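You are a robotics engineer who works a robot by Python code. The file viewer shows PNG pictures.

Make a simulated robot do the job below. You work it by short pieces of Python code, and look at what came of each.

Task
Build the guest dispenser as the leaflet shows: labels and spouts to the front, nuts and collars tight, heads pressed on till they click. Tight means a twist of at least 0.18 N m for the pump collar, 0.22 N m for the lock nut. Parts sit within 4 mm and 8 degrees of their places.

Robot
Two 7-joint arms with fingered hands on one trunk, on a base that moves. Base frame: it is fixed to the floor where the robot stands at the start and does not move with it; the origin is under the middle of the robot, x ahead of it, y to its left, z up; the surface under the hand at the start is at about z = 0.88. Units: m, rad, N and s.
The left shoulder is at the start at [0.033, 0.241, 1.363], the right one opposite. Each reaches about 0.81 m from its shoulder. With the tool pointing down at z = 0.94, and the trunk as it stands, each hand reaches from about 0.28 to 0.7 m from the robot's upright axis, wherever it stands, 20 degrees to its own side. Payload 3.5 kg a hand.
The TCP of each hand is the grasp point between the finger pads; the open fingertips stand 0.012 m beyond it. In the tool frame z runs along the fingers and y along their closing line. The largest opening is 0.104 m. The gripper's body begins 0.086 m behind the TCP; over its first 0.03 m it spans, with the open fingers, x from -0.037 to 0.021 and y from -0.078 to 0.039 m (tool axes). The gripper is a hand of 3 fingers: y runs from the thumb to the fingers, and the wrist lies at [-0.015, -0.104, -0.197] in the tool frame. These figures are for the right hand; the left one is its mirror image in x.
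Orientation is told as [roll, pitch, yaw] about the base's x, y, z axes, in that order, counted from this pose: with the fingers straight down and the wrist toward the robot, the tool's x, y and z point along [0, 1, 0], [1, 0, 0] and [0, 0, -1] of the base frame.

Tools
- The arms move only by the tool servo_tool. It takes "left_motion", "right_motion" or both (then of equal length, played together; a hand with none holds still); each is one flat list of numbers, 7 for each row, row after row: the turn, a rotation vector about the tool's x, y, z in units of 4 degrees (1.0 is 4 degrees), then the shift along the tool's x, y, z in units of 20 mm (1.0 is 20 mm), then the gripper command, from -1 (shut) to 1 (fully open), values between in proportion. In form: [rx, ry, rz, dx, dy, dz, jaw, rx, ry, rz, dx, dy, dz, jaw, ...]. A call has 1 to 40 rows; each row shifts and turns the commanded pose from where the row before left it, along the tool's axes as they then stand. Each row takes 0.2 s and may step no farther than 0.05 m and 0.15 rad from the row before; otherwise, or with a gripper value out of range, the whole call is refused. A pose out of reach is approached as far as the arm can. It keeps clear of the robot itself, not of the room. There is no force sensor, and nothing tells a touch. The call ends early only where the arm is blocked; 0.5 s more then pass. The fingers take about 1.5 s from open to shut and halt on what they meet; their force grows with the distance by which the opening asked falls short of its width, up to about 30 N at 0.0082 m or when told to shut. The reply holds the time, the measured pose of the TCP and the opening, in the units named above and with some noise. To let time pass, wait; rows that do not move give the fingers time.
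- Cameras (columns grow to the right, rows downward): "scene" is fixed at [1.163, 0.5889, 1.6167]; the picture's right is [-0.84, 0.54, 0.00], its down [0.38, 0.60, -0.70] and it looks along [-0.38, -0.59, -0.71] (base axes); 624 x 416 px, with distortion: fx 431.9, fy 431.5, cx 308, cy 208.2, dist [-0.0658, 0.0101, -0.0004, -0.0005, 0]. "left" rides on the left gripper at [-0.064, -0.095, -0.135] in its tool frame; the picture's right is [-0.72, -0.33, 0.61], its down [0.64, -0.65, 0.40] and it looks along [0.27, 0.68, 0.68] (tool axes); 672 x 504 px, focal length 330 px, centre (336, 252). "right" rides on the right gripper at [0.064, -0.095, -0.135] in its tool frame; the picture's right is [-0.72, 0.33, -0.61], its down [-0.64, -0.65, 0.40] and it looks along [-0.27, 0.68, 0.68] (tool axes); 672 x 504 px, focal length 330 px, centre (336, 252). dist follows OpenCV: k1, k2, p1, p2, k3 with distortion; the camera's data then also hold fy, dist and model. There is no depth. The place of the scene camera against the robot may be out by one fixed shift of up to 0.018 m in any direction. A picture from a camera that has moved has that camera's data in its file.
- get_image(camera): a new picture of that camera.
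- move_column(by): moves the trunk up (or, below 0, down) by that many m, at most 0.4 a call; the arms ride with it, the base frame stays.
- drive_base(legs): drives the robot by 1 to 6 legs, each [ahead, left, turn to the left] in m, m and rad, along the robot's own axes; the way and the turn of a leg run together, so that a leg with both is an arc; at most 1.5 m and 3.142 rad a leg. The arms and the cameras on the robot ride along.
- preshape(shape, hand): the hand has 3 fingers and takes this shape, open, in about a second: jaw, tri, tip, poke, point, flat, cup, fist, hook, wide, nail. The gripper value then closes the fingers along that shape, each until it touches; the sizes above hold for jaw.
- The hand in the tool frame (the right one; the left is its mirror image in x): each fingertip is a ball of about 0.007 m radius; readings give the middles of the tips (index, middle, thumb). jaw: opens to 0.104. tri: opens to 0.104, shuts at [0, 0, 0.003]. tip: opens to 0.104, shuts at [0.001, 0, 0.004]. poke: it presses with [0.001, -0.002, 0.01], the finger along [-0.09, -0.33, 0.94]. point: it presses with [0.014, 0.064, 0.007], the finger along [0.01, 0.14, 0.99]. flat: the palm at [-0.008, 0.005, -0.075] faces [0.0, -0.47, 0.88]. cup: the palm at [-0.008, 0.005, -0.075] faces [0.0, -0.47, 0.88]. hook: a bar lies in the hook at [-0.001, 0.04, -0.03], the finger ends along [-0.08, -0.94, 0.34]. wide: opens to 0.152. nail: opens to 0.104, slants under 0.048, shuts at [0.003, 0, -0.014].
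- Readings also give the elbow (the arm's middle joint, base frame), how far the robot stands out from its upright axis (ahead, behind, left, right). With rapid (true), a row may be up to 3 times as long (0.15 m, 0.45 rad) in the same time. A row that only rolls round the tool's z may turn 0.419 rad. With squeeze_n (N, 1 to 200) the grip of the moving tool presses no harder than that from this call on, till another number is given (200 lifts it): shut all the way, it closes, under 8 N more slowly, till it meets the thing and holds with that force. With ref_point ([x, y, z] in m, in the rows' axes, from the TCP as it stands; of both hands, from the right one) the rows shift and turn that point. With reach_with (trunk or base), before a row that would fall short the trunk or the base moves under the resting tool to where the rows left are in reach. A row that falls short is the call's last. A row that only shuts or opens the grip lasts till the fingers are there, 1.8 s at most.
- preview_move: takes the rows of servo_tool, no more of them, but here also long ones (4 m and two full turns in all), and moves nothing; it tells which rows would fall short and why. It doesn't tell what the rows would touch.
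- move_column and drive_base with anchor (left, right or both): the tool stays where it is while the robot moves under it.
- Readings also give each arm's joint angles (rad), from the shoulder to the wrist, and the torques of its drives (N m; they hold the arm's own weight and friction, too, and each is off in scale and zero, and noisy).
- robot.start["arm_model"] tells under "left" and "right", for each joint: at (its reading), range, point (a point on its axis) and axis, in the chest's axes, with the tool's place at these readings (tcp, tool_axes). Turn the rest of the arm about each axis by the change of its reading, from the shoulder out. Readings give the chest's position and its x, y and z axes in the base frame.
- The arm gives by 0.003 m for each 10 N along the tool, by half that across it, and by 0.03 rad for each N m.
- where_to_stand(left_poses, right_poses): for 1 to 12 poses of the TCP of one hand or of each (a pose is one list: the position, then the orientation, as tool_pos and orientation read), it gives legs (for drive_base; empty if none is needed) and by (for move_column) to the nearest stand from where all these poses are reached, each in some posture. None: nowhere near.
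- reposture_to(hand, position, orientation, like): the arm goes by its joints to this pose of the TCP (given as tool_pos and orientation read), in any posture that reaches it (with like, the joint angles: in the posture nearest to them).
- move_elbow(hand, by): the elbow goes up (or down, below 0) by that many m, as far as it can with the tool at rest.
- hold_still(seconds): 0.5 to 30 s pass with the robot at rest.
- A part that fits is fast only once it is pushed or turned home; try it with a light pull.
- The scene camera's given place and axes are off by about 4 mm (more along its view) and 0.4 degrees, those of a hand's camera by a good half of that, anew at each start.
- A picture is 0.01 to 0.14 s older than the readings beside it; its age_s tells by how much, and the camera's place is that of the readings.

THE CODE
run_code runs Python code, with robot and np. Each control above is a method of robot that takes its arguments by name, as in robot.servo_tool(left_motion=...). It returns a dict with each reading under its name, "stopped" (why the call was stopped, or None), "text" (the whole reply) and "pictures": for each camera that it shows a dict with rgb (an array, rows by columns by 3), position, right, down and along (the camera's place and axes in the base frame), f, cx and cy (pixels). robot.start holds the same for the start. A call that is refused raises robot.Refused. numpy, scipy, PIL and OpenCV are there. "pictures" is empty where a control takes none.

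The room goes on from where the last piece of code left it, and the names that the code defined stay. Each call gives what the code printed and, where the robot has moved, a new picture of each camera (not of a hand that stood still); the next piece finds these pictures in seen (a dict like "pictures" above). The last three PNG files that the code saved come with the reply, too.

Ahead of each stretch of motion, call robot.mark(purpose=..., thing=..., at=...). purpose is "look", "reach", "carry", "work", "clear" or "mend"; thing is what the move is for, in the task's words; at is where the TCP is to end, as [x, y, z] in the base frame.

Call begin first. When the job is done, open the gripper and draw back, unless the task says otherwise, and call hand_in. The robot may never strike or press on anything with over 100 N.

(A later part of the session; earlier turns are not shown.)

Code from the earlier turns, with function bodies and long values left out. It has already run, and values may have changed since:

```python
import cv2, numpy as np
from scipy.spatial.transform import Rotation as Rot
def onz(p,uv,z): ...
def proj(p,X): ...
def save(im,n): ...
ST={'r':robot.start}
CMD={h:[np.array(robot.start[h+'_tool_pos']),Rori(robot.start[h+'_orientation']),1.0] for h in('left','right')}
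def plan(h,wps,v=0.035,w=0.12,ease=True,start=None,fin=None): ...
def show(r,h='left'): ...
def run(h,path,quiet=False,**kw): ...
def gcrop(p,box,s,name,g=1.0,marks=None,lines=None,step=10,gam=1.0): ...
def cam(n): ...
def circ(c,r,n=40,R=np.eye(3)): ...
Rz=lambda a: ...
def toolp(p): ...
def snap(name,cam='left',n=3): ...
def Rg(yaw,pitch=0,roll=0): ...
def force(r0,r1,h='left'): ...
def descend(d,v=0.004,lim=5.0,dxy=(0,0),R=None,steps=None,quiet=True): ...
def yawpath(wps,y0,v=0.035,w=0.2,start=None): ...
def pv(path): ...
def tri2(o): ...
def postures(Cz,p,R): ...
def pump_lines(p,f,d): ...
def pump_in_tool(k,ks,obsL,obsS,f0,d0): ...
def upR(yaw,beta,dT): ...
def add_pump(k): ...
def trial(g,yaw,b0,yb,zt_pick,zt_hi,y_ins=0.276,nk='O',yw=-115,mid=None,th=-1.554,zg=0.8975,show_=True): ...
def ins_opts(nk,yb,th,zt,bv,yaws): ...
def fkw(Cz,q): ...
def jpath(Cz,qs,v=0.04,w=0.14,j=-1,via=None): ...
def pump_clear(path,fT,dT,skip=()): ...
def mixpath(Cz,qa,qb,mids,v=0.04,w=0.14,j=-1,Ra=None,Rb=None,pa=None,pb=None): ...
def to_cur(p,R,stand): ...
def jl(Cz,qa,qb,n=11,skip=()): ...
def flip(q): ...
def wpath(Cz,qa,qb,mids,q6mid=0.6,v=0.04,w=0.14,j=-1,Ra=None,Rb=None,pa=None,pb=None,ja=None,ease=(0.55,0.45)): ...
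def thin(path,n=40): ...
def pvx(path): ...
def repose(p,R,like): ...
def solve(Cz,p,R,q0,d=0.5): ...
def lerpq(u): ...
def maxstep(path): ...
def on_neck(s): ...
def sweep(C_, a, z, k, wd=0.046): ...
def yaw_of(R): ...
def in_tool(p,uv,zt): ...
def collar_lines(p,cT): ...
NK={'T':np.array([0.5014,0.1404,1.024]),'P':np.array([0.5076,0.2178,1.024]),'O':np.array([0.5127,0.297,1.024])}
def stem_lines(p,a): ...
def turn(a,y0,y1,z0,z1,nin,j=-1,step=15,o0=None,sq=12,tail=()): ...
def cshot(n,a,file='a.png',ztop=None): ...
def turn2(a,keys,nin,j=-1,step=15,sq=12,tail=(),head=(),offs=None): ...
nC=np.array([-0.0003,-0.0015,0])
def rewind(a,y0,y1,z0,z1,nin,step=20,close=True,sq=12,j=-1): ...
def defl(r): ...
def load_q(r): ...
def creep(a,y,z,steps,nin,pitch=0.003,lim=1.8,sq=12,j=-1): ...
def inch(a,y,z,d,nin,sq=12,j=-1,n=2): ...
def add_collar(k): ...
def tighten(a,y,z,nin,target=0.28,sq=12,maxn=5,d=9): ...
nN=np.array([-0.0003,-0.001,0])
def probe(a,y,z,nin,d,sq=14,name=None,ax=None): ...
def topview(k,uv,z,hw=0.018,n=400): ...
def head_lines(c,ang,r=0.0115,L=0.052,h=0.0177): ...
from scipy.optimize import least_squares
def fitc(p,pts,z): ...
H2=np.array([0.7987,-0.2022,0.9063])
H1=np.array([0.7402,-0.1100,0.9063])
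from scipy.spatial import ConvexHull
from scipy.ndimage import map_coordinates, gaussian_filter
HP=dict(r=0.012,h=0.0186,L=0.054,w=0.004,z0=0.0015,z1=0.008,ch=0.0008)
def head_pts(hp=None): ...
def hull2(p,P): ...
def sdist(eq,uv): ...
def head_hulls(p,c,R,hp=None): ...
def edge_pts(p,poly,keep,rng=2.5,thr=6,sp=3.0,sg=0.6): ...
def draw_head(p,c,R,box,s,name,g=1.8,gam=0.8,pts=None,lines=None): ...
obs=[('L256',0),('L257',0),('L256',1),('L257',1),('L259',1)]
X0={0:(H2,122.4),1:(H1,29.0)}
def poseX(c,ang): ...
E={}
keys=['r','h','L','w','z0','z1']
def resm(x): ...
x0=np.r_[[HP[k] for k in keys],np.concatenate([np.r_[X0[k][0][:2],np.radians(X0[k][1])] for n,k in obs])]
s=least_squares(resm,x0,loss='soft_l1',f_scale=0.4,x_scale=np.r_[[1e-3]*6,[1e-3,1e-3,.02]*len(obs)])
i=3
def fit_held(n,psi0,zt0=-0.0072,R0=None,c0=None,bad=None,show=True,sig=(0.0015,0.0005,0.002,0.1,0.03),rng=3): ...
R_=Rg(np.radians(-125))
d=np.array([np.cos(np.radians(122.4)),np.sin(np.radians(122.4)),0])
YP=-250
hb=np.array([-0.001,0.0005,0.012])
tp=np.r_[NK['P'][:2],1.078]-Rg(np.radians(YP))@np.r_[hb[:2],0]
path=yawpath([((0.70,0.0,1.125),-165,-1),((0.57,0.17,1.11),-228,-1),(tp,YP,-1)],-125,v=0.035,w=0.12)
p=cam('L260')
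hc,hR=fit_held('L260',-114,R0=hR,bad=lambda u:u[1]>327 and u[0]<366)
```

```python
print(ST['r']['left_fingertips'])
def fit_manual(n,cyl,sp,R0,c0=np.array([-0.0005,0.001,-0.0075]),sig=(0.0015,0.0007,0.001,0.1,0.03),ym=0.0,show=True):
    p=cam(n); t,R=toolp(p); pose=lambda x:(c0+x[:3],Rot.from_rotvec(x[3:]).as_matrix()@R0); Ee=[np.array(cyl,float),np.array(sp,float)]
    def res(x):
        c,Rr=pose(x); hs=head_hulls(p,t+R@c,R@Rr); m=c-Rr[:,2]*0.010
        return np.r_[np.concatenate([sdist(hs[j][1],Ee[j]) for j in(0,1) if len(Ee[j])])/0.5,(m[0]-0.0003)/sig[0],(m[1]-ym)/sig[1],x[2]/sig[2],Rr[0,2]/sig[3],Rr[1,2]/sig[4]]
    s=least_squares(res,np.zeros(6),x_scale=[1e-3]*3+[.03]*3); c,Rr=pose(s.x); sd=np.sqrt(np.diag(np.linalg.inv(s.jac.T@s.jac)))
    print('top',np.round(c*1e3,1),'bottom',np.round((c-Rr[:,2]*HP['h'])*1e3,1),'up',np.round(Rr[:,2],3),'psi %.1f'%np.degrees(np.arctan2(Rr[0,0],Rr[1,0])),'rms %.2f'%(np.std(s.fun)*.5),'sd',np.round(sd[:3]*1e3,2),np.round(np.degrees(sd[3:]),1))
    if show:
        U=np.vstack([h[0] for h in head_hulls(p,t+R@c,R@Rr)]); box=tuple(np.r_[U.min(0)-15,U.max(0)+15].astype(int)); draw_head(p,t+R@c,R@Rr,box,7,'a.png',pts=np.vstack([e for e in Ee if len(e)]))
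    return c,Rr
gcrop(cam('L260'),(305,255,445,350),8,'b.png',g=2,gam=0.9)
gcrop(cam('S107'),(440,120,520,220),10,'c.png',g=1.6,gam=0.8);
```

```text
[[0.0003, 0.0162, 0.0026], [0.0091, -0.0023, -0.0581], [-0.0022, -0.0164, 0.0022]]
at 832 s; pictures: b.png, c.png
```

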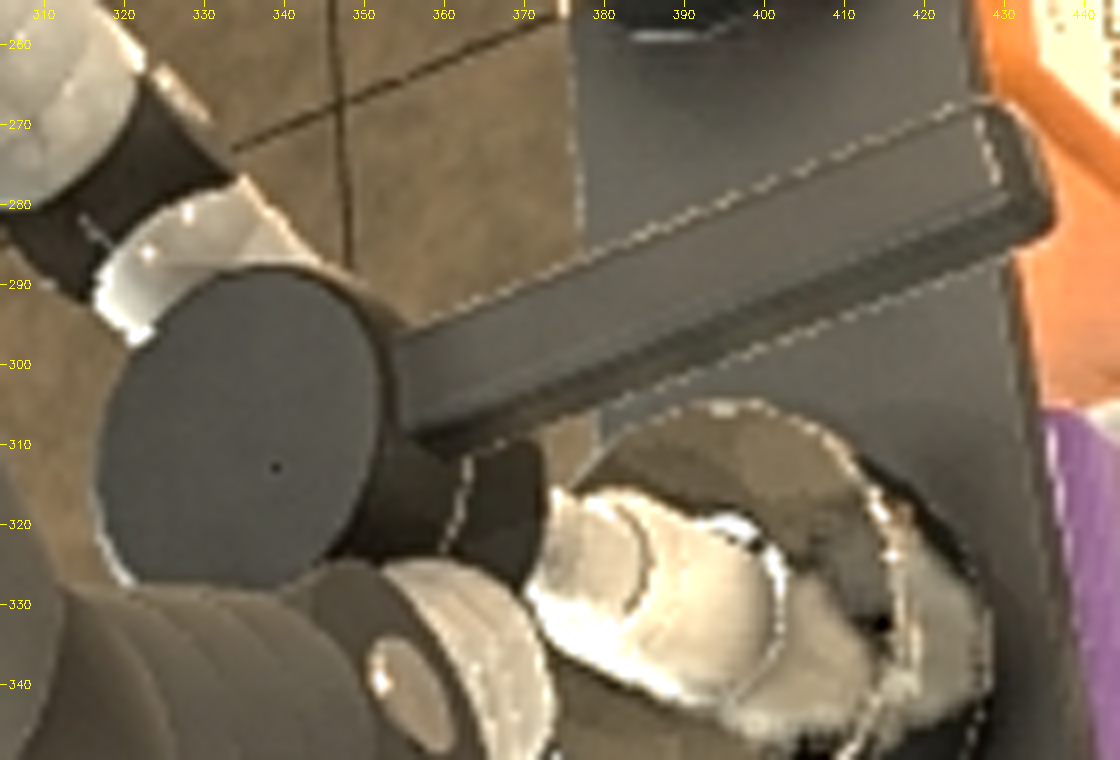

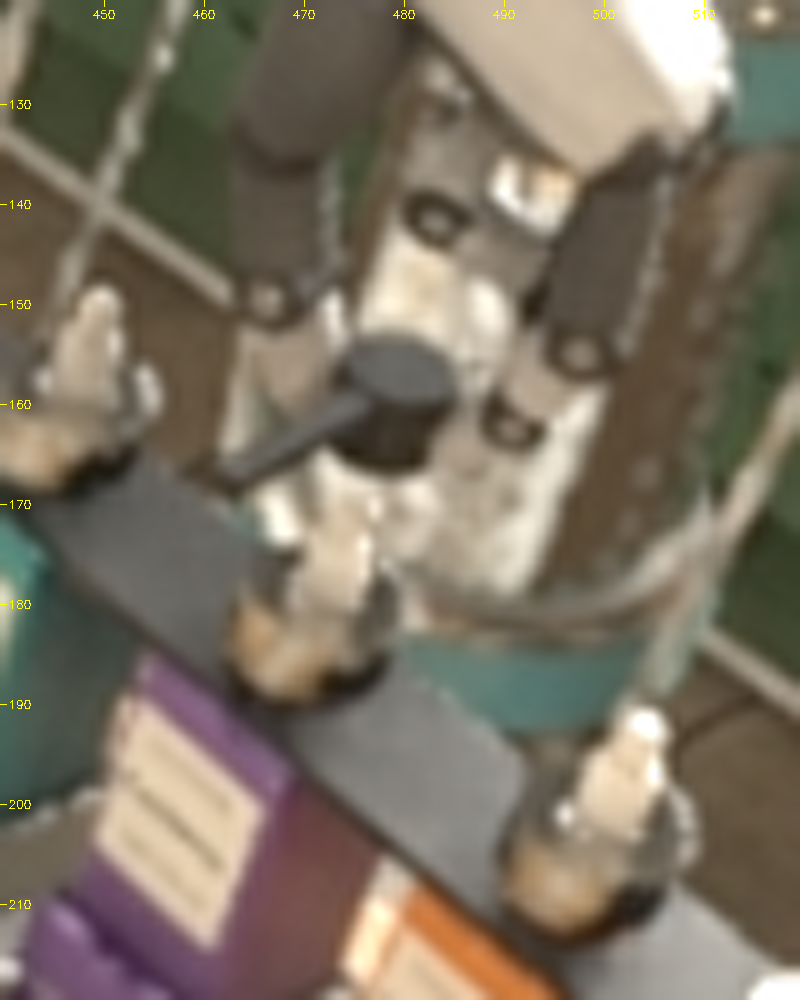

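```python
cyl=[(316.8,314),(317.8,306),(321,299),(326.5,292.5),(333,288.5),(339,287.5),(346,289.3),(352,292.8),(372.6,313),(372.6,319),(371.3,325),(318.2,322),(321,326.5)]
sp=[(360,294.3),(380,286),(400,277.3),(420,269),(428,267),(433,271),(436,279),(435.5,283),(420,290),(400,297.7),(380,305.3),(368,309.8)]
hc,hR=fit_manual('L260',cyl,sp,hR,ym=0.0005)
p=cam('L260'); t,R=toolp(p); print(t,yaw_of(R))
print('head top',t+R@hc,'bottom',t+R@(hc-hR[:,2]*HP['h']),'up',R@hR[:,2],'spout',np.degrees(np.arctan2(*(R@hR[:,0])[[1,0]])))
s=cam('S107'); gcrop(s,(440,130,520,220),10,'c.png',g=1.6,gam=0.8,lines=head_lines(t+R@hc,np.degrees(np.arctan2(*(R@hR[:,0])[[1,0]])),r=.012,h=.0198)+stem_lines(s,NK['P'])+stem_lines(s,NK['O']))
gcrop(p,(355,295,440,370),12,'b.png',g=1.0,gam=1.0,step=5);
```

```text
top [-1.6  1.5 -7.5] bottom [-1.8  2.  12.3] up [ 0.009 -0.028 -1.   ] psi -108.7 rms 0.52 sd [0.17 0.35 0.45] [1.3 1.  0.5]
[0.504  0.2157 1.0797] 110.34241846202073
head top [0.505  0.2176 1.0873] bottom [0.5049 0.2182 1.0674] up [ 0.0043 -0.0287  0.9996] spout 1.6343957771015398
at 832 s; pictures: a.png, c.png, b.png
```

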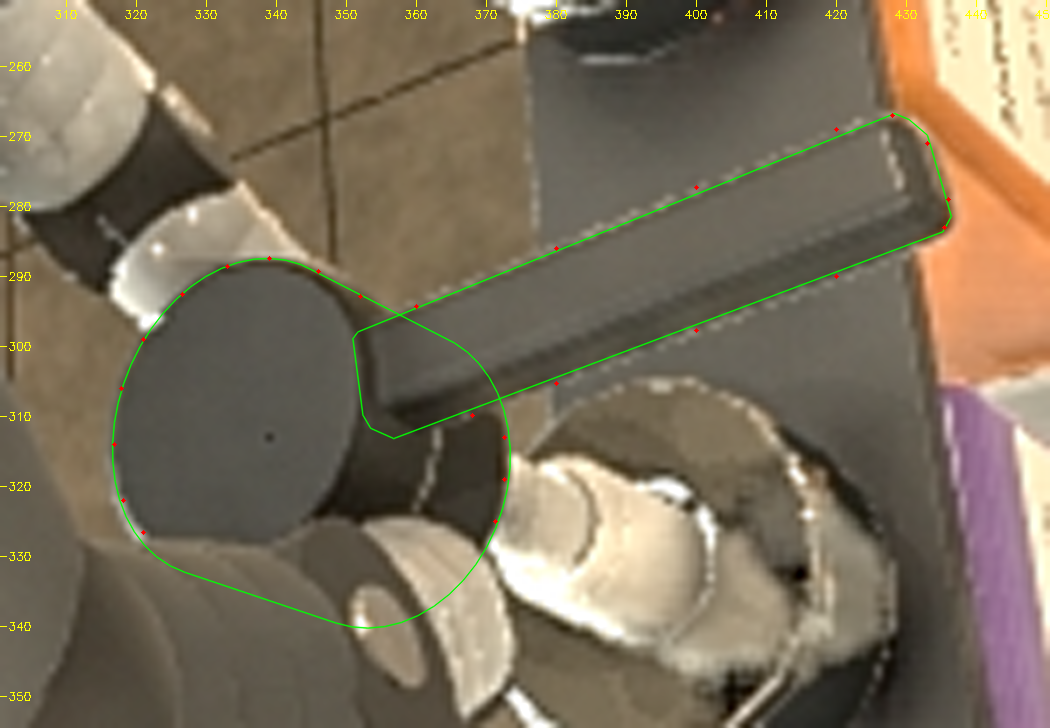

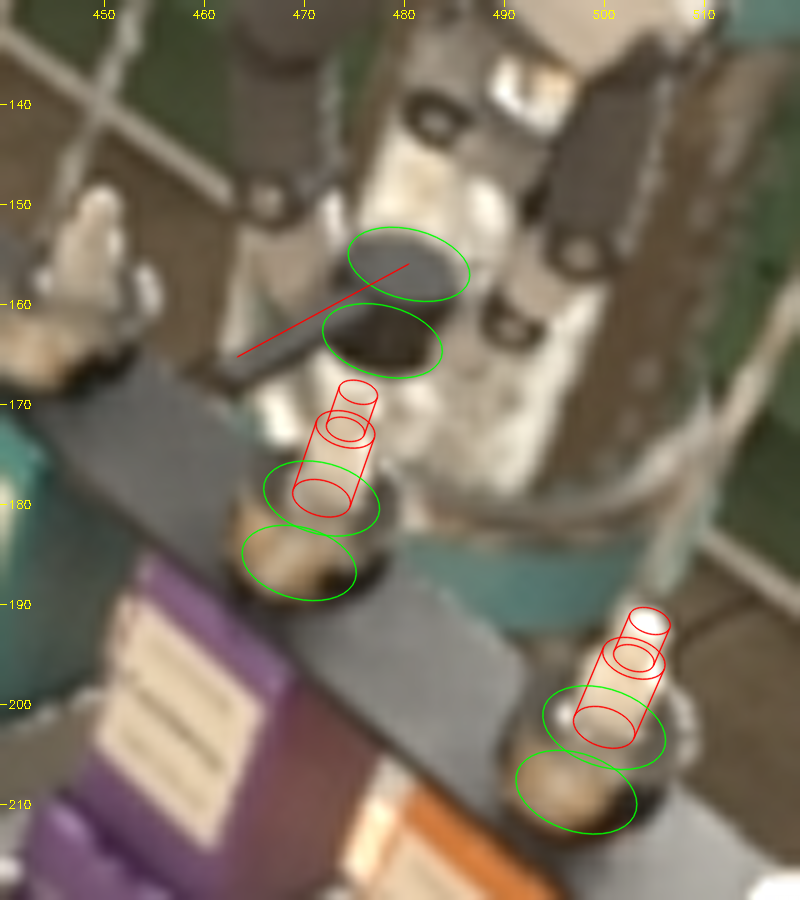

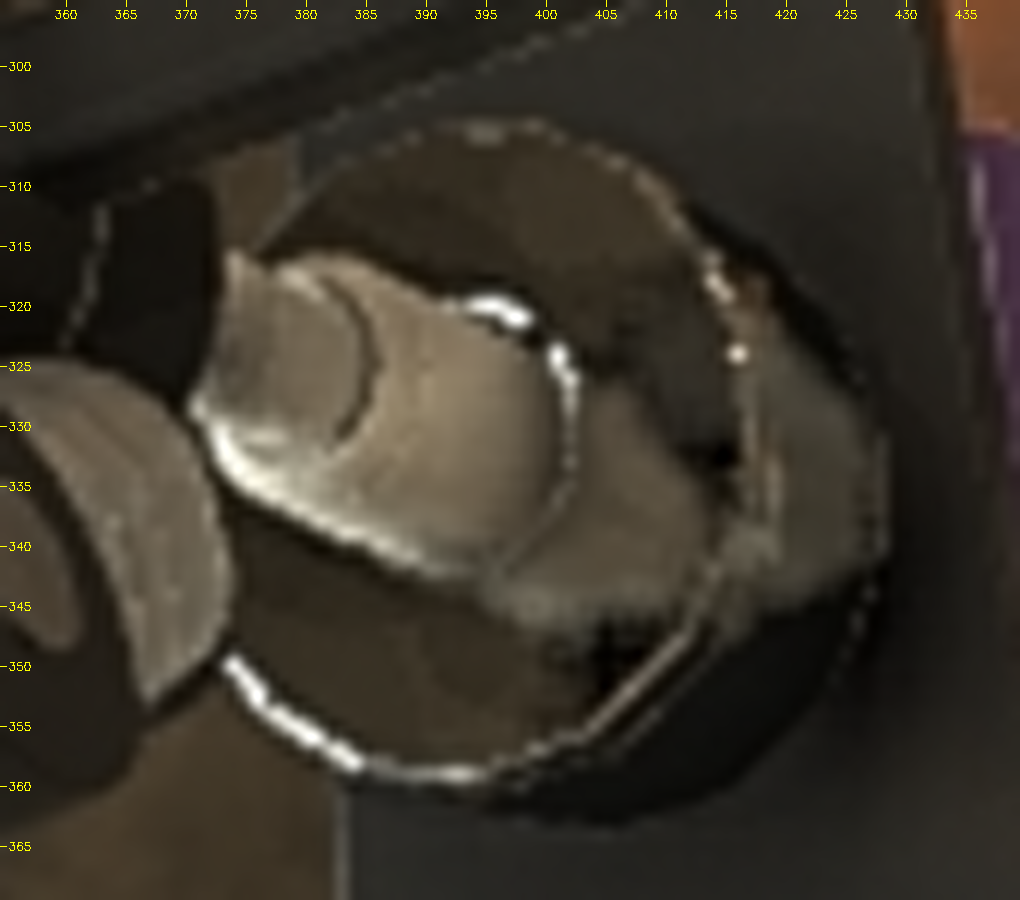

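```python
p=cam('L260')
col=[(380,310.5),(386,307),(393,305),(400,305.3),(407,308.7),(413,315.5),(416,324),(417,333),(415,341),(410,349),(404,355),(394,359),(384,358),(377,353.5),(373.5,349)]
for z in(1.028,1.029,1.030): print('collar',z,fitc(p,col,z))
nb=[(381.5,317.7),(384.3,321),(385.6,325),(384.5,329),(382.3,331.7)]
P=np.array([onz(p,uv,1.045)[:2] for uv in nb]); s_=least_squares(lambda x:(np.linalg.norm(P-x,axis=1)-0.0039)*1e3,NK['P'][:2]); print('nipple base',s_.x,s_.fun)
sb=[(396,320),(400,323),(402,327),(402,333),(400,337.5),(397,341.5)]
P=np.array([onz(p,uv,1.029)[:2] for uv in sb]); s_=least_squares(lambda x:(np.linalg.norm(P-x,axis=1)-0.0067)*1e3,NK['P'][:2]); print('stem base',s_.x,s_.fun)
# orange and teal stems in the same picture
gcrop(p,(350,200,425,270),10,'a.png',lines=stem_lines(p,NK['O']),step=5)
gcrop(p,(365,435,460,504),10,'b.png',lines=stem_lines(p,NK['T']),step=5);
```

```text
collar 1.028 (array([0.5064, 0.2202, 0.0174]), np.float64(0.12))
collar 1.029 (array([0.5069, 0.2198, 0.0173]), np.float64(0.12))
collar 1.03 (array([0.5074, 0.2194, 0.0172]), np.float64(0.12))
nipple base [0.5079 0.2193] [ 0.6901 -0.2881 -0.1415  0.0978  0.4756]
stem base [0.5078 0.2197] [ 0.4958  0.0482 -0.1339 -0.2162 -0.1082  0.649 ]
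at 832 s; pictures: a.png, b.png
```

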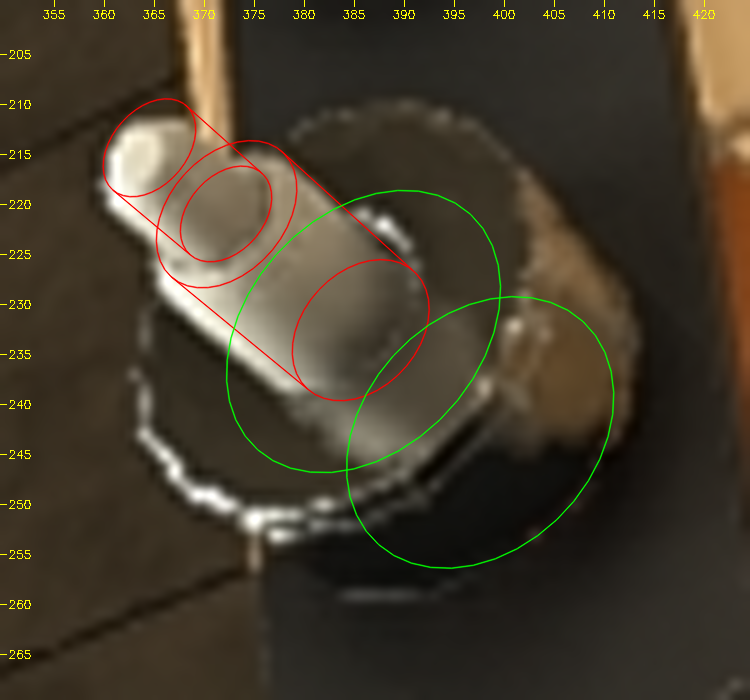

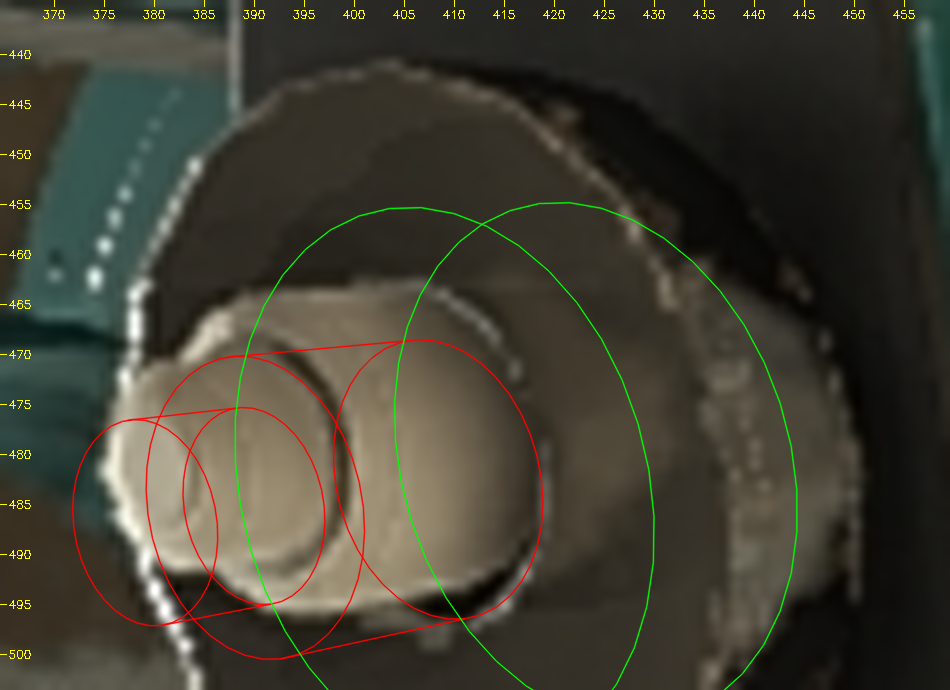

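```python
YP=-255.3
tp=np.array([0.5065,0.2186,1.0675])
path=plan('left',[(tp,Rg(np.radians(YP)),-1)],v=0.004,w=0.04)
print(pv(path),len(path))
r=run('left',path)
snap('L261'); snap('S108','scene'); p=cam('L261'); print(r['left_fingertips'],toolp(p)[0])
gcrop(p,(305,255,445,380),8,'b.png',g=1.6,gam=0.9,lines=[circ(np.r_[0.5072,0.2197,1.029],.0173)]);
```

```text
every row is in reach 4
t 833.3 stop: None | left [0.5045 0.2178 1.0678] [0.001 0.003 1.832] w 0.0208 | err mm [-2.  -0.8  0.3] mrad [-3.  0.  5.]
   q [-0.354, 1.384, -1.255, 2.201, -2.368, 0.932, 1.107] tau [-1.34, 7.25, -0.85, 2.69, 0.46, 0.41, 0.08] el [0.6948, 0.1406, 1.477] chest [0.1718, 0.0605, 1.5596]
[[0.0003, 0.0162, 0.0026], [0.0091, -0.0023, -0.0581], [-0.0022, -0.0164, 0.0022]] [0.5049 0.2174 1.0682]
at 833 s; pictures: scene, left, b.png
```

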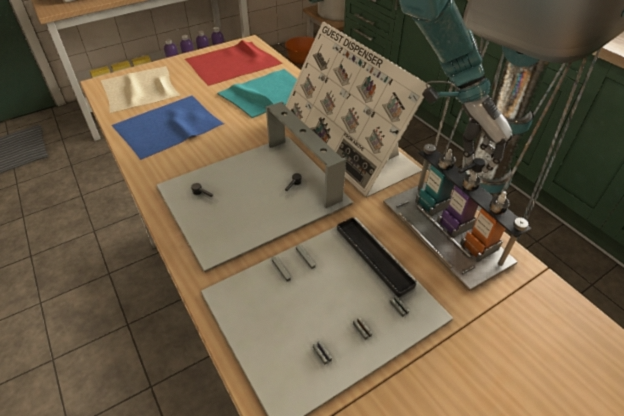

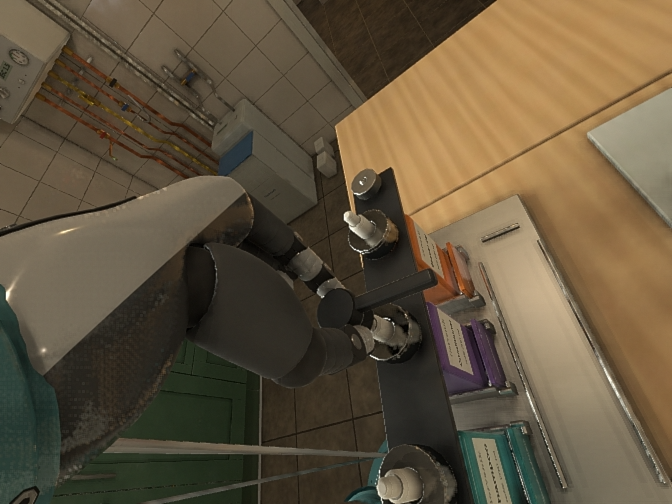

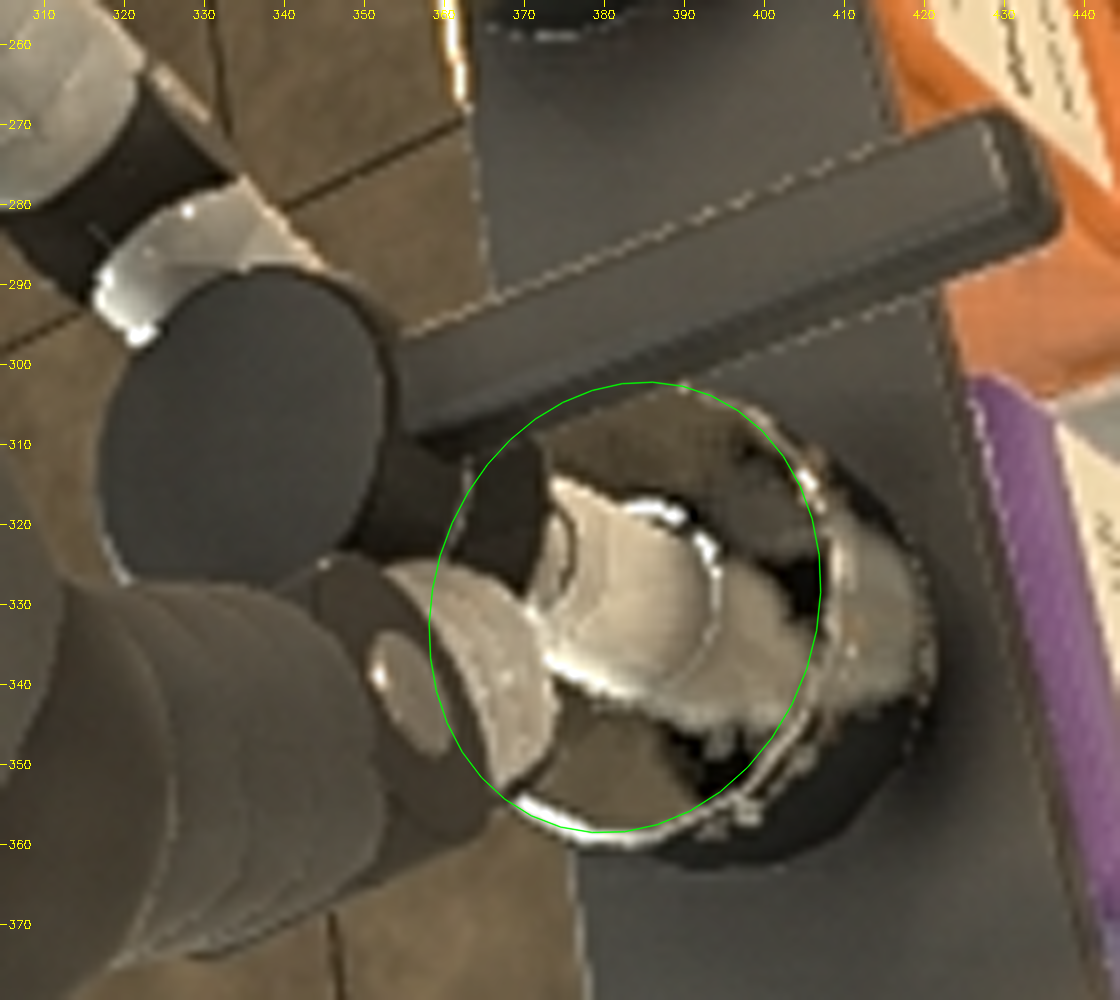

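```python
robot.mark(purpose='work',thing='head',at=[0.5055,0.218,1.055])
rA=ST['r']
descend(0,steps=[0.007,0.004],dxy=(0.0009,0.0002),v=0.0025,lim=6)
show(ST['r']); snap('L262'); p=cam('L262'); print(ST['r']['left_fingertips'],toolp(p)[0])
gcrop(p,(305,255,445,380),8,'b.png',g=1.6,gam=0.9,lines=[circ(np.r_[0.5078,0.2193,1.029],.0173)]);
```

```text
down 7.0 mm: force [0.2 0.7 2.2] give mm [ 1.3 -0.8  1.6] w 0.0209
  down 11.0 mm: force [ 0.2 -0.1  6.9] give mm [ 1.2 -0.6  1.8] w 0.0213
t 834.8 stop: None | left [0.5066 0.2174 1.0586] [0.001 0.001 1.832] w 0.0213 | err mm [-0.8 -1.4  2.1] mrad [-1.  1.  5.]
   q [-0.349, 1.361, -1.253, 2.164, -2.354, 0.929, 1.086] tau [-1.13, 6.53, -0.01, 1.65, -0.16, -0.08, 0.05] el [0.6956, 0.142, 1.4759] chest [0.1696, 0.0604, 1.5595]
[[0.0003, 0.0162, 0.0026], [0.0091, -0.0023, -0.0581], [0.0001, -0.0147, 0.0017]] [0.5065 0.2176 1.0598]
at 835 s; pictures: scene, left, b.png
```

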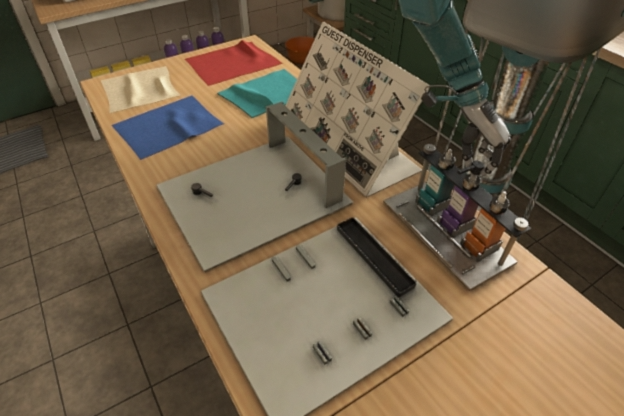

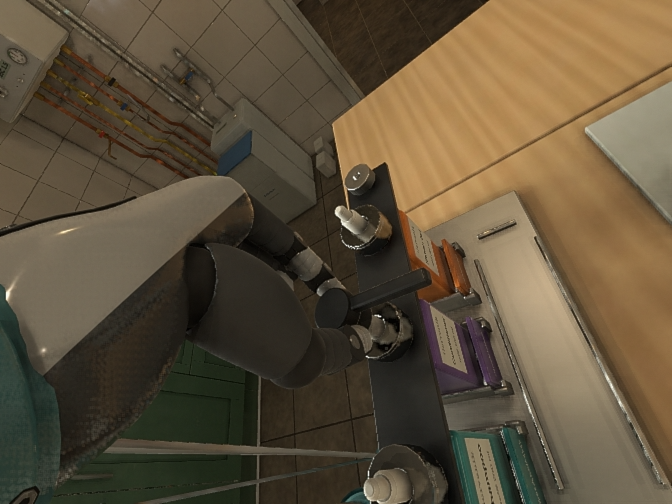

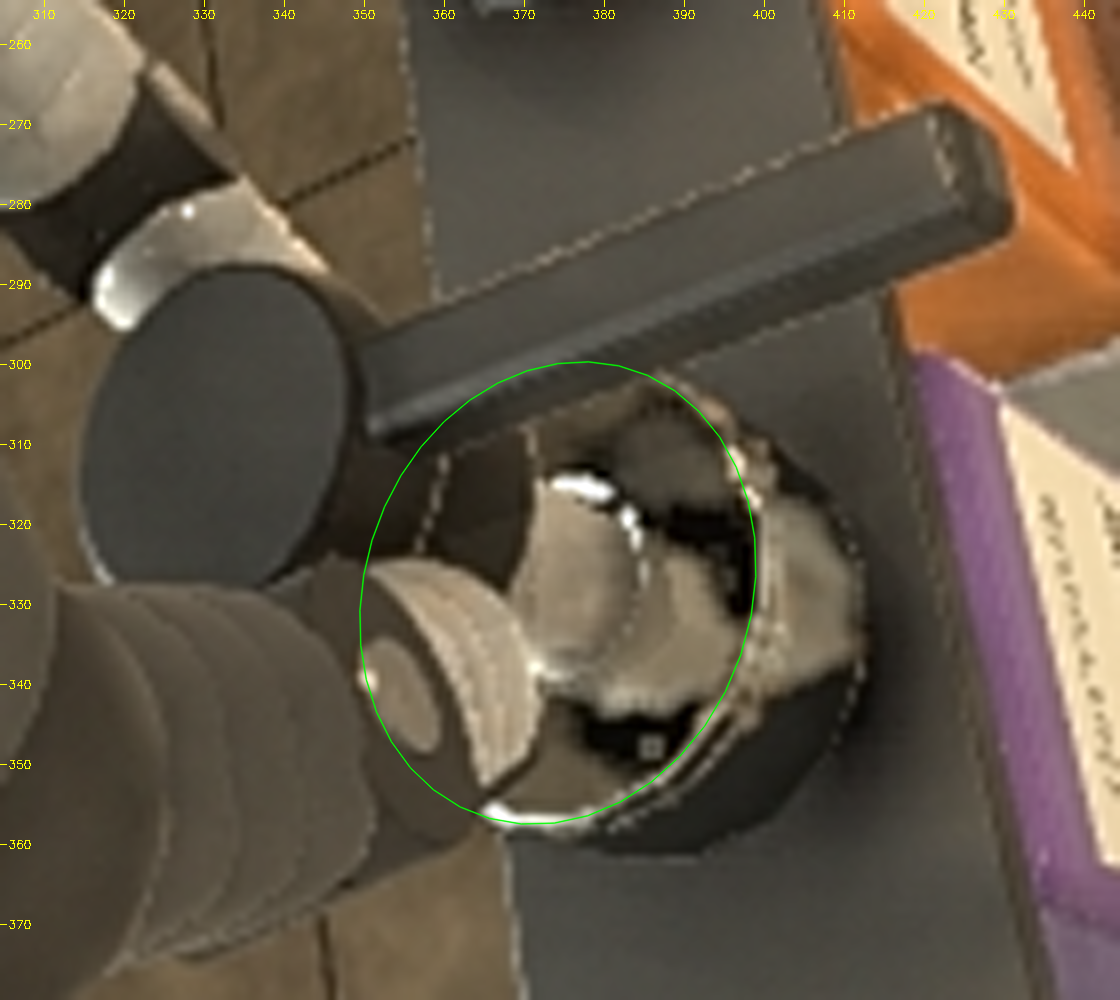

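```python
cyl=[(314.4,314),(315.3,306),(318.5,299),(324,292),(330,288.3),(336,287.2),(343,289),(350,293.3),(371,311),(371.3,317),(370,324),(315.5,322),(318,326.5)]
sp=[(360,291.7),(380,283.5),(400,275),(415,268.7),(423,267.3),(428.3,272),(431,280),(429.5,284.5),(420,288.6),(400,296.8),(380,304.8),(368,309.5)]
hc2,hR2=fit_manual('L262',cyl,sp,hR,c0=np.array([-0.001,0.001,-0.0085]),ym=0.001,sig=(0.0015,0.0007,0.0015,0.3,0.1))
p=cam('L262'); t,R=toolp(p)
def wh(t,R,hc,hR): print('head top',t+R@hc,'bottom',t+R@(hc-hR[:,2]*HP['h']),'up',R@hR[:,2],'spout %.1f'%np.degrees(np.arctan2(*(R@hR[:,0])[[1,0]])))
wh(t,R,hc2,hR2)
snap('S109','scene'); s=cam('S109'); gcrop(s,(440,130,520,220),10,'c.png',g=1.6,gam=0.8,lines=head_lines(t+R@hc2,-4,r=.012,h=.0198)+stem_lines(s,NK['O']));
```

```text
top [-0.8  0.7 -9.9] bottom [-2.9  1.6  9.8] up [ 0.105 -0.045 -0.993] psi -110.9 rms 0.66 sd [0.2  0.44 0.5 ] [1.8 0.9 0.4]
head top [0.5071 0.2184 1.0697] bottom [0.5089 0.2198 1.05  ] up [-0.0894 -0.0697  0.9936] spout -5.9
at 835 s; pictures: a.png, c.png
```

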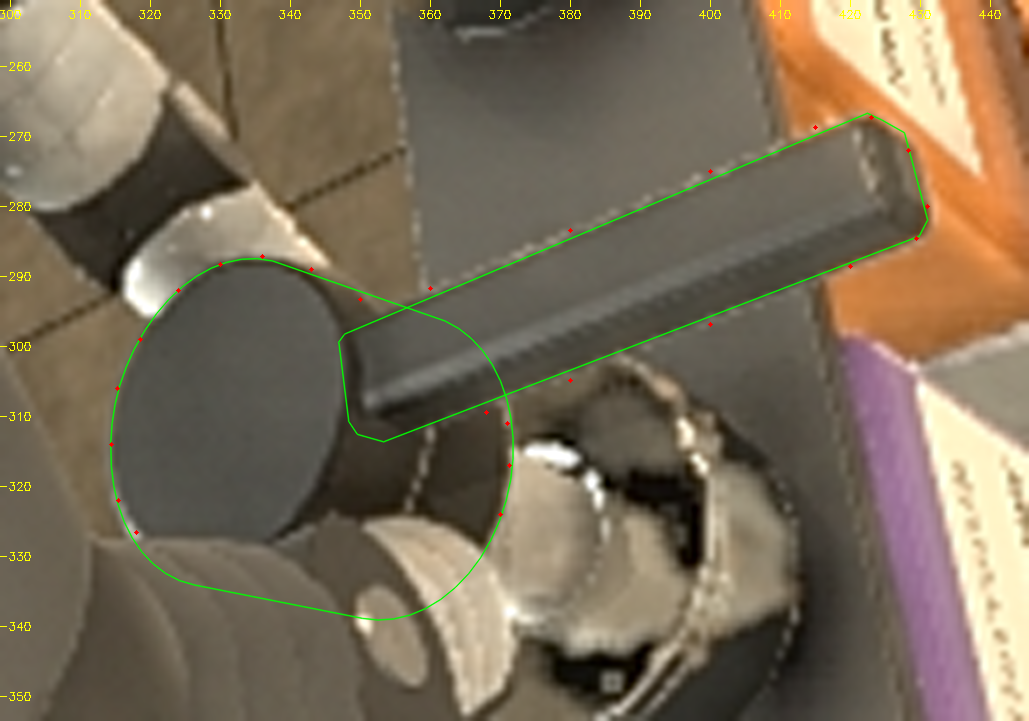

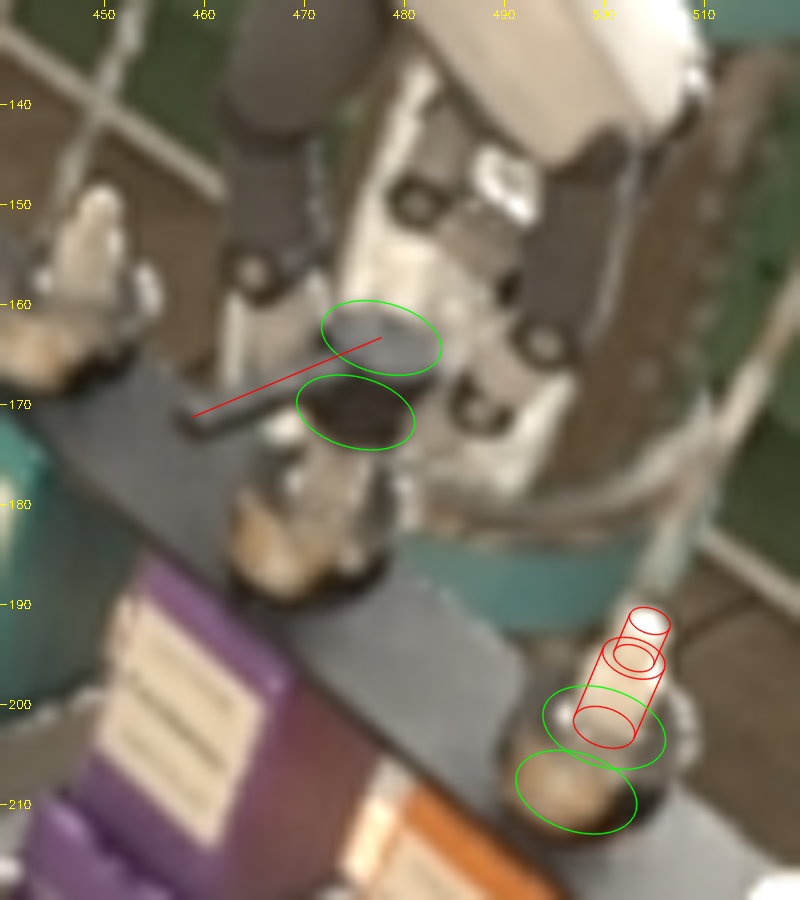

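```python
p_=CMD['left'][0]+[0.0014,0.0011,-0.001]
path=plan('left',[(p_,None,-1),(p_+[0,0,-0.003],None,-1)],v=0.0015,ease=False)
r=run('left',path); print(force(rA,r), r['left_fingertips'])
snap('L263'); p=cam('L263'); print(toolp(p)[0])
gcrop(p,(305,255,445,380),8,'b.png',g=1.6,gam=0.9,lines=[circ(np.r_[0.5084,0.2193,1.029],.0173)]);
```

```text
t 835.9 stop: None | left [0.5075 0.2192 1.0557] [0.001 0.001 1.833] w 0.0217 | err mm [-1.3 -0.7  3.2] mrad [-1.  1.  6.]
   q [-0.347, 1.354, -1.253, 2.149, -2.347, 0.923, 1.075] tau [-0.31, 6.68, 0.2, 0.81, -0.15, 0.16, 0.0] el [0.6937, 0.1459, 1.4733] chest [0.1696, 0.0604, 1.5594]
[-1.  -0.2  8.5] [[0.0003, 0.0162, 0.0026], [0.0091, -0.0023, -0.0581], [0.0002, -0.0153, 0.0016]]
[0.5072 0.2187 1.0556]
at 836 s; pictures: scene, left, b.png
```

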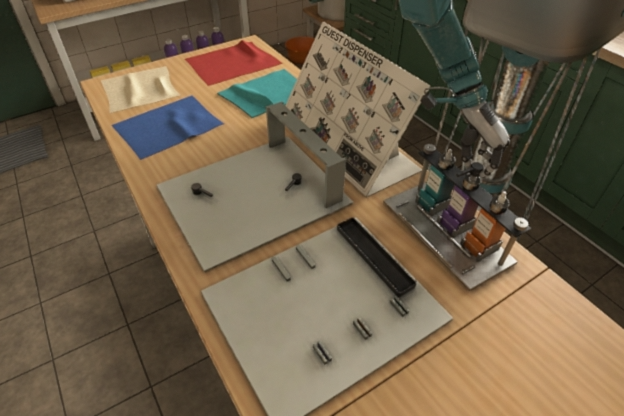

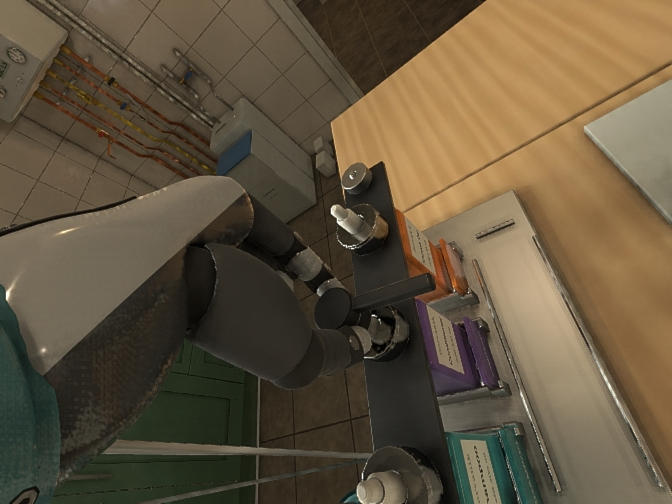

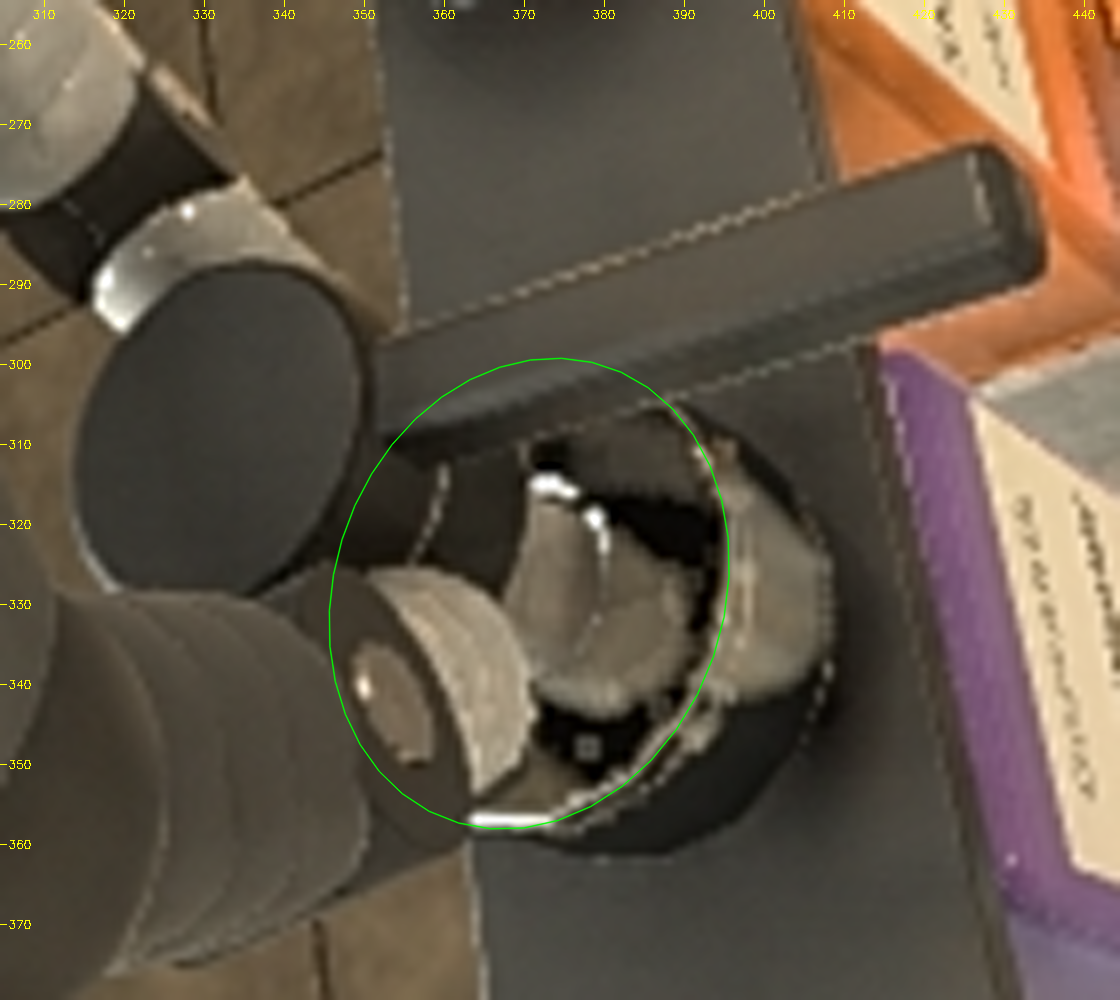

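```python
cyl=[(313.6,314),(314.7,306),(318,299),(323.5,292),(330,288),(336,286.8),(343,288.7),(350,292.8),(370.3,313),(370.2,319),(368.8,325),(315,322),(318.5,327.5)]
sp=[(360,294.3),(380,287.5),(400,280.3),(420,273.3),(428,272.3),(433,277),(435,285),(433.5,289.5),(420,294),(400,300.7),(380,307.5),(368,311.5)]
hc2,hR2=fit_manual('L263',cyl,sp,hR,c0=np.array([-0.001,0.001,-0.0095]),ym=0.0005,sig=(0.0015,0.0007,0.0015,0.3,0.1))
p=cam('L263'); t,R=toolp(p); wh(t,R,hc2,hR2)
```

```text
top [ -1.2   0.8 -10. ] bottom [-1.8  1.8  9.8] up [ 0.026 -0.051 -0.998] psi -112.1 rms 0.57 sd [0.19 0.42 0.48] [2.  1.1 0.4]
head top [0.5082 0.2197 1.0656] bottom [0.5085 0.2208 1.0458] up [-0.0113 -0.0548  0.9984] spout -7.0
at 836 s; pictures: a.png
```

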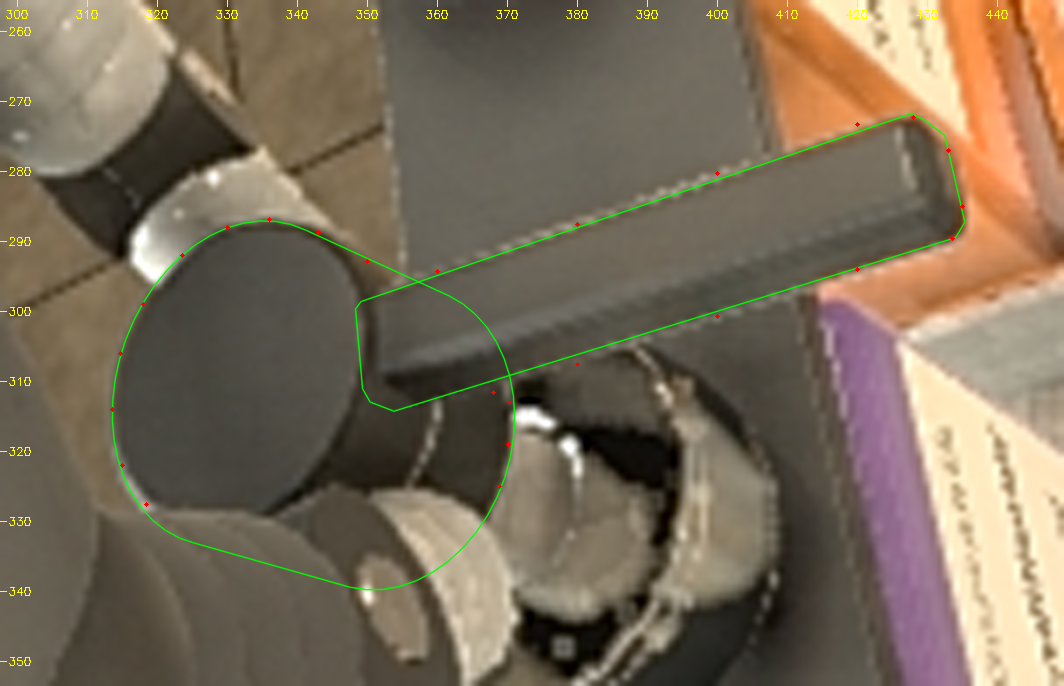

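```python
p_=CMD['left'][0].copy(); YP=-252.3
path=plan('left',[(p_,Rg(np.radians(YP)),-1),(p_+[0,0,-0.004],None,-1)],v=0.0015,w=0.03,ease=False)
r=run('left',path,squeeze_n=24); print(force(rA,r), r['left_fingertips'])
snap('L264'); p=cam('L264'); print(toolp(p)[0])
gcrop(p,(305,255,445,380),8,'b.png',g=1.6,gam=0.9,lines=[circ(np.r_[0.5084,0.2193,1.029],.0173)]);
```

```text
t 837.2 stop: None | left [0.5075 0.2176 1.0534] [-0.003 -0.005  1.879] w 0.0192 | err mm [-1.3 -2.3  4.9] mrad [ 6. -1. -1.]
   q [-0.349, 1.356, -1.248, 2.128, -2.306, 0.89, 1.073] tau [-1.09, 6.26, 0.1, -0.12, -0.52, -0.2, 0.0] el [0.6966, 0.1436, 1.4722] chest [0.1691, 0.06, 1.5595]
[-0.5 -2.  14.7] [[0.0, 0.0156, 0.0029], [0.0091, -0.0023, -0.0581], [0.0006, -0.015, 0.0015]]
[0.5075 0.2175 1.0538]
at 837 s; pictures: scene, b.png
```

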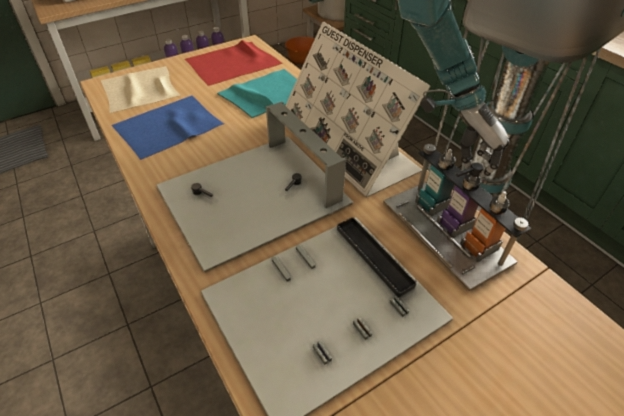

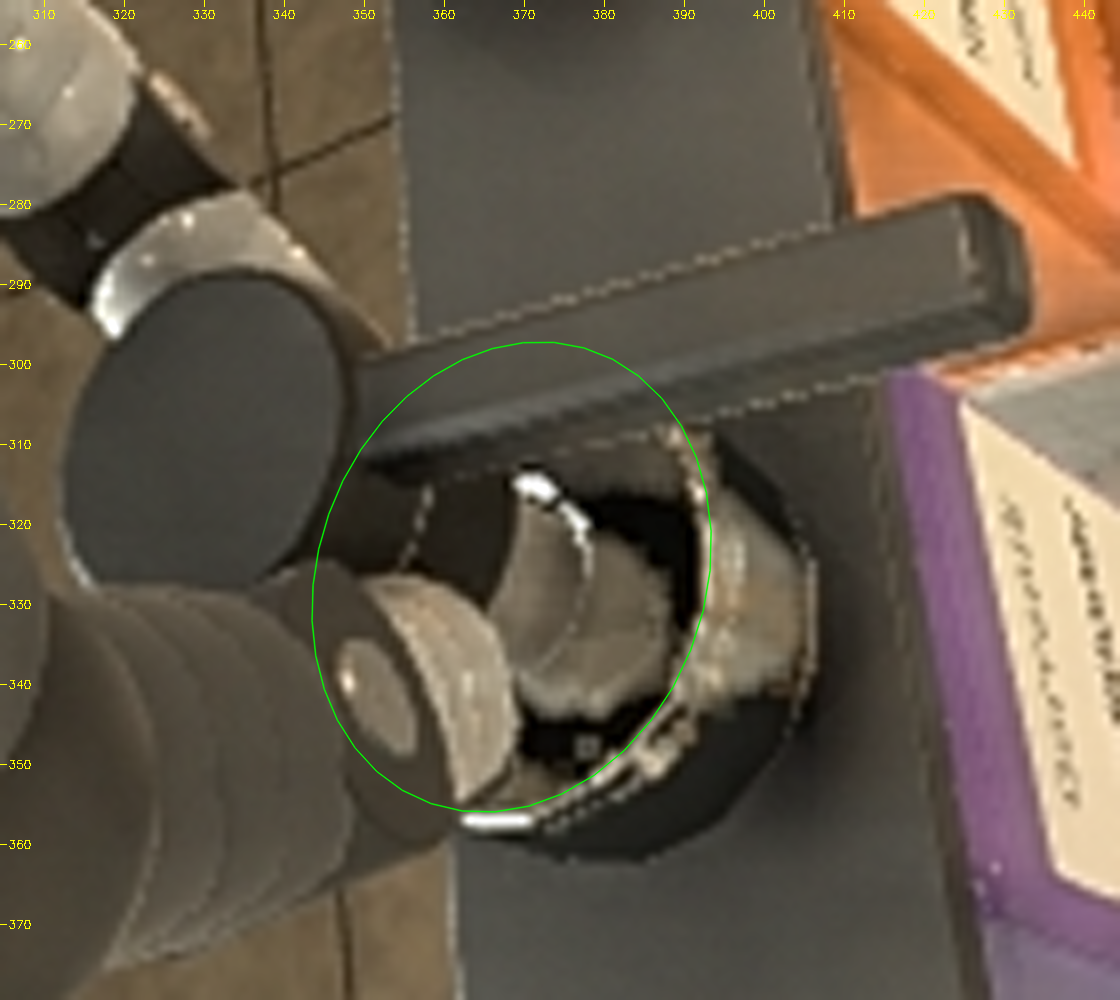

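```python
cyl=[(312,314),(313,306),(316.5,299),(322,292.5),(328,289),(334,288),(341,290),(349,295),(369,315),(368.7,321),(367,327),(313,322),(316,327.5)]
sp=[(360,296.3),(380,290.5),(400,284.7),(418,279.3),(427,279),(431.3,284),(433,292),(431.5,296.3),(420,300),(400,305.2),(380,310.5),(366,314.2)]
hc2,hR2=fit_manual('L264',cyl,sp,hR2,c0=np.array([-0.001,0.001,-0.011]),ym=0.0005,sig=(0.0015,0.0007,0.0015,0.3,0.1))
p=cam('L264'); t,R=toolp(p); wh(t,R,hc2,hR2)
# constrained fit: upright head on the stem axis
def fit_up(n,cyl,sp,ax,z0=1.065,a0=-4,sxy=0.0005):
    p=cam(n); Ee=[np.array(cyl,float),np.array(sp,float)]
    def res(x):
        hs=head_hulls(p,x[:3],Rz(x[3])); return np.r_[np.concatenate([sdist(hs[j][1],Ee[j]) for j in(0,1) if len(Ee[j])])/0.5,(x[:2]-ax[:2])/sxy]
    s=least_squares(res,np.r_[ax[:2],z0,np.radians(a0)],x_scale=[1e-3]*3+[.03]); print('upright fit',np.round(s.x[:3],4),'spout %.1f'%np.degrees(s.x[3]),'rms %.2f'%(np.std(s.fun)*.5)); return s.x
fit_up('L264',cyl,sp,np.array([0.5083,0.2187]))
cyl3=[(313.6,314),(314.7,306),(318,299),(323.5,292),(330,288),(336,286.8),(343,288.7),(350,292.8),(370.3,313),(370.2,319),(368.8,325),(315,322),(318.5,327.5)]
sp3=[(360,294.3),(380,287.5),(400,280.3),(420,273.3),(428,272.3),(433,277),(435,285),(433.5,289.5),(420,294),(400,300.7),(380,307.5),(368,311.5)]
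fit_up('L263',cyl3,sp3,np.array([0.5083,0.2195]))
```

```text
top [ -0.2   0.4 -10.9] bottom [-1.2  1.1  8.9] up [ 0.051 -0.039 -0.998] psi -115.4 rms 0.58 sd [0.2  0.43 0.49] [1.7 1.  0.3]
head top [0.5076 0.2179 1.0647] bottom [0.5083 0.219  1.0449] up [-0.0357 -0.0579  0.9977] spout -7.8
upright fit [0.5073 0.2187 1.0641] spout -7.3 rms 0.69
upright fit [0.5083 0.22   1.0657] spout -7.1 rms 0.60
at 837 s; pictures: a.png
```

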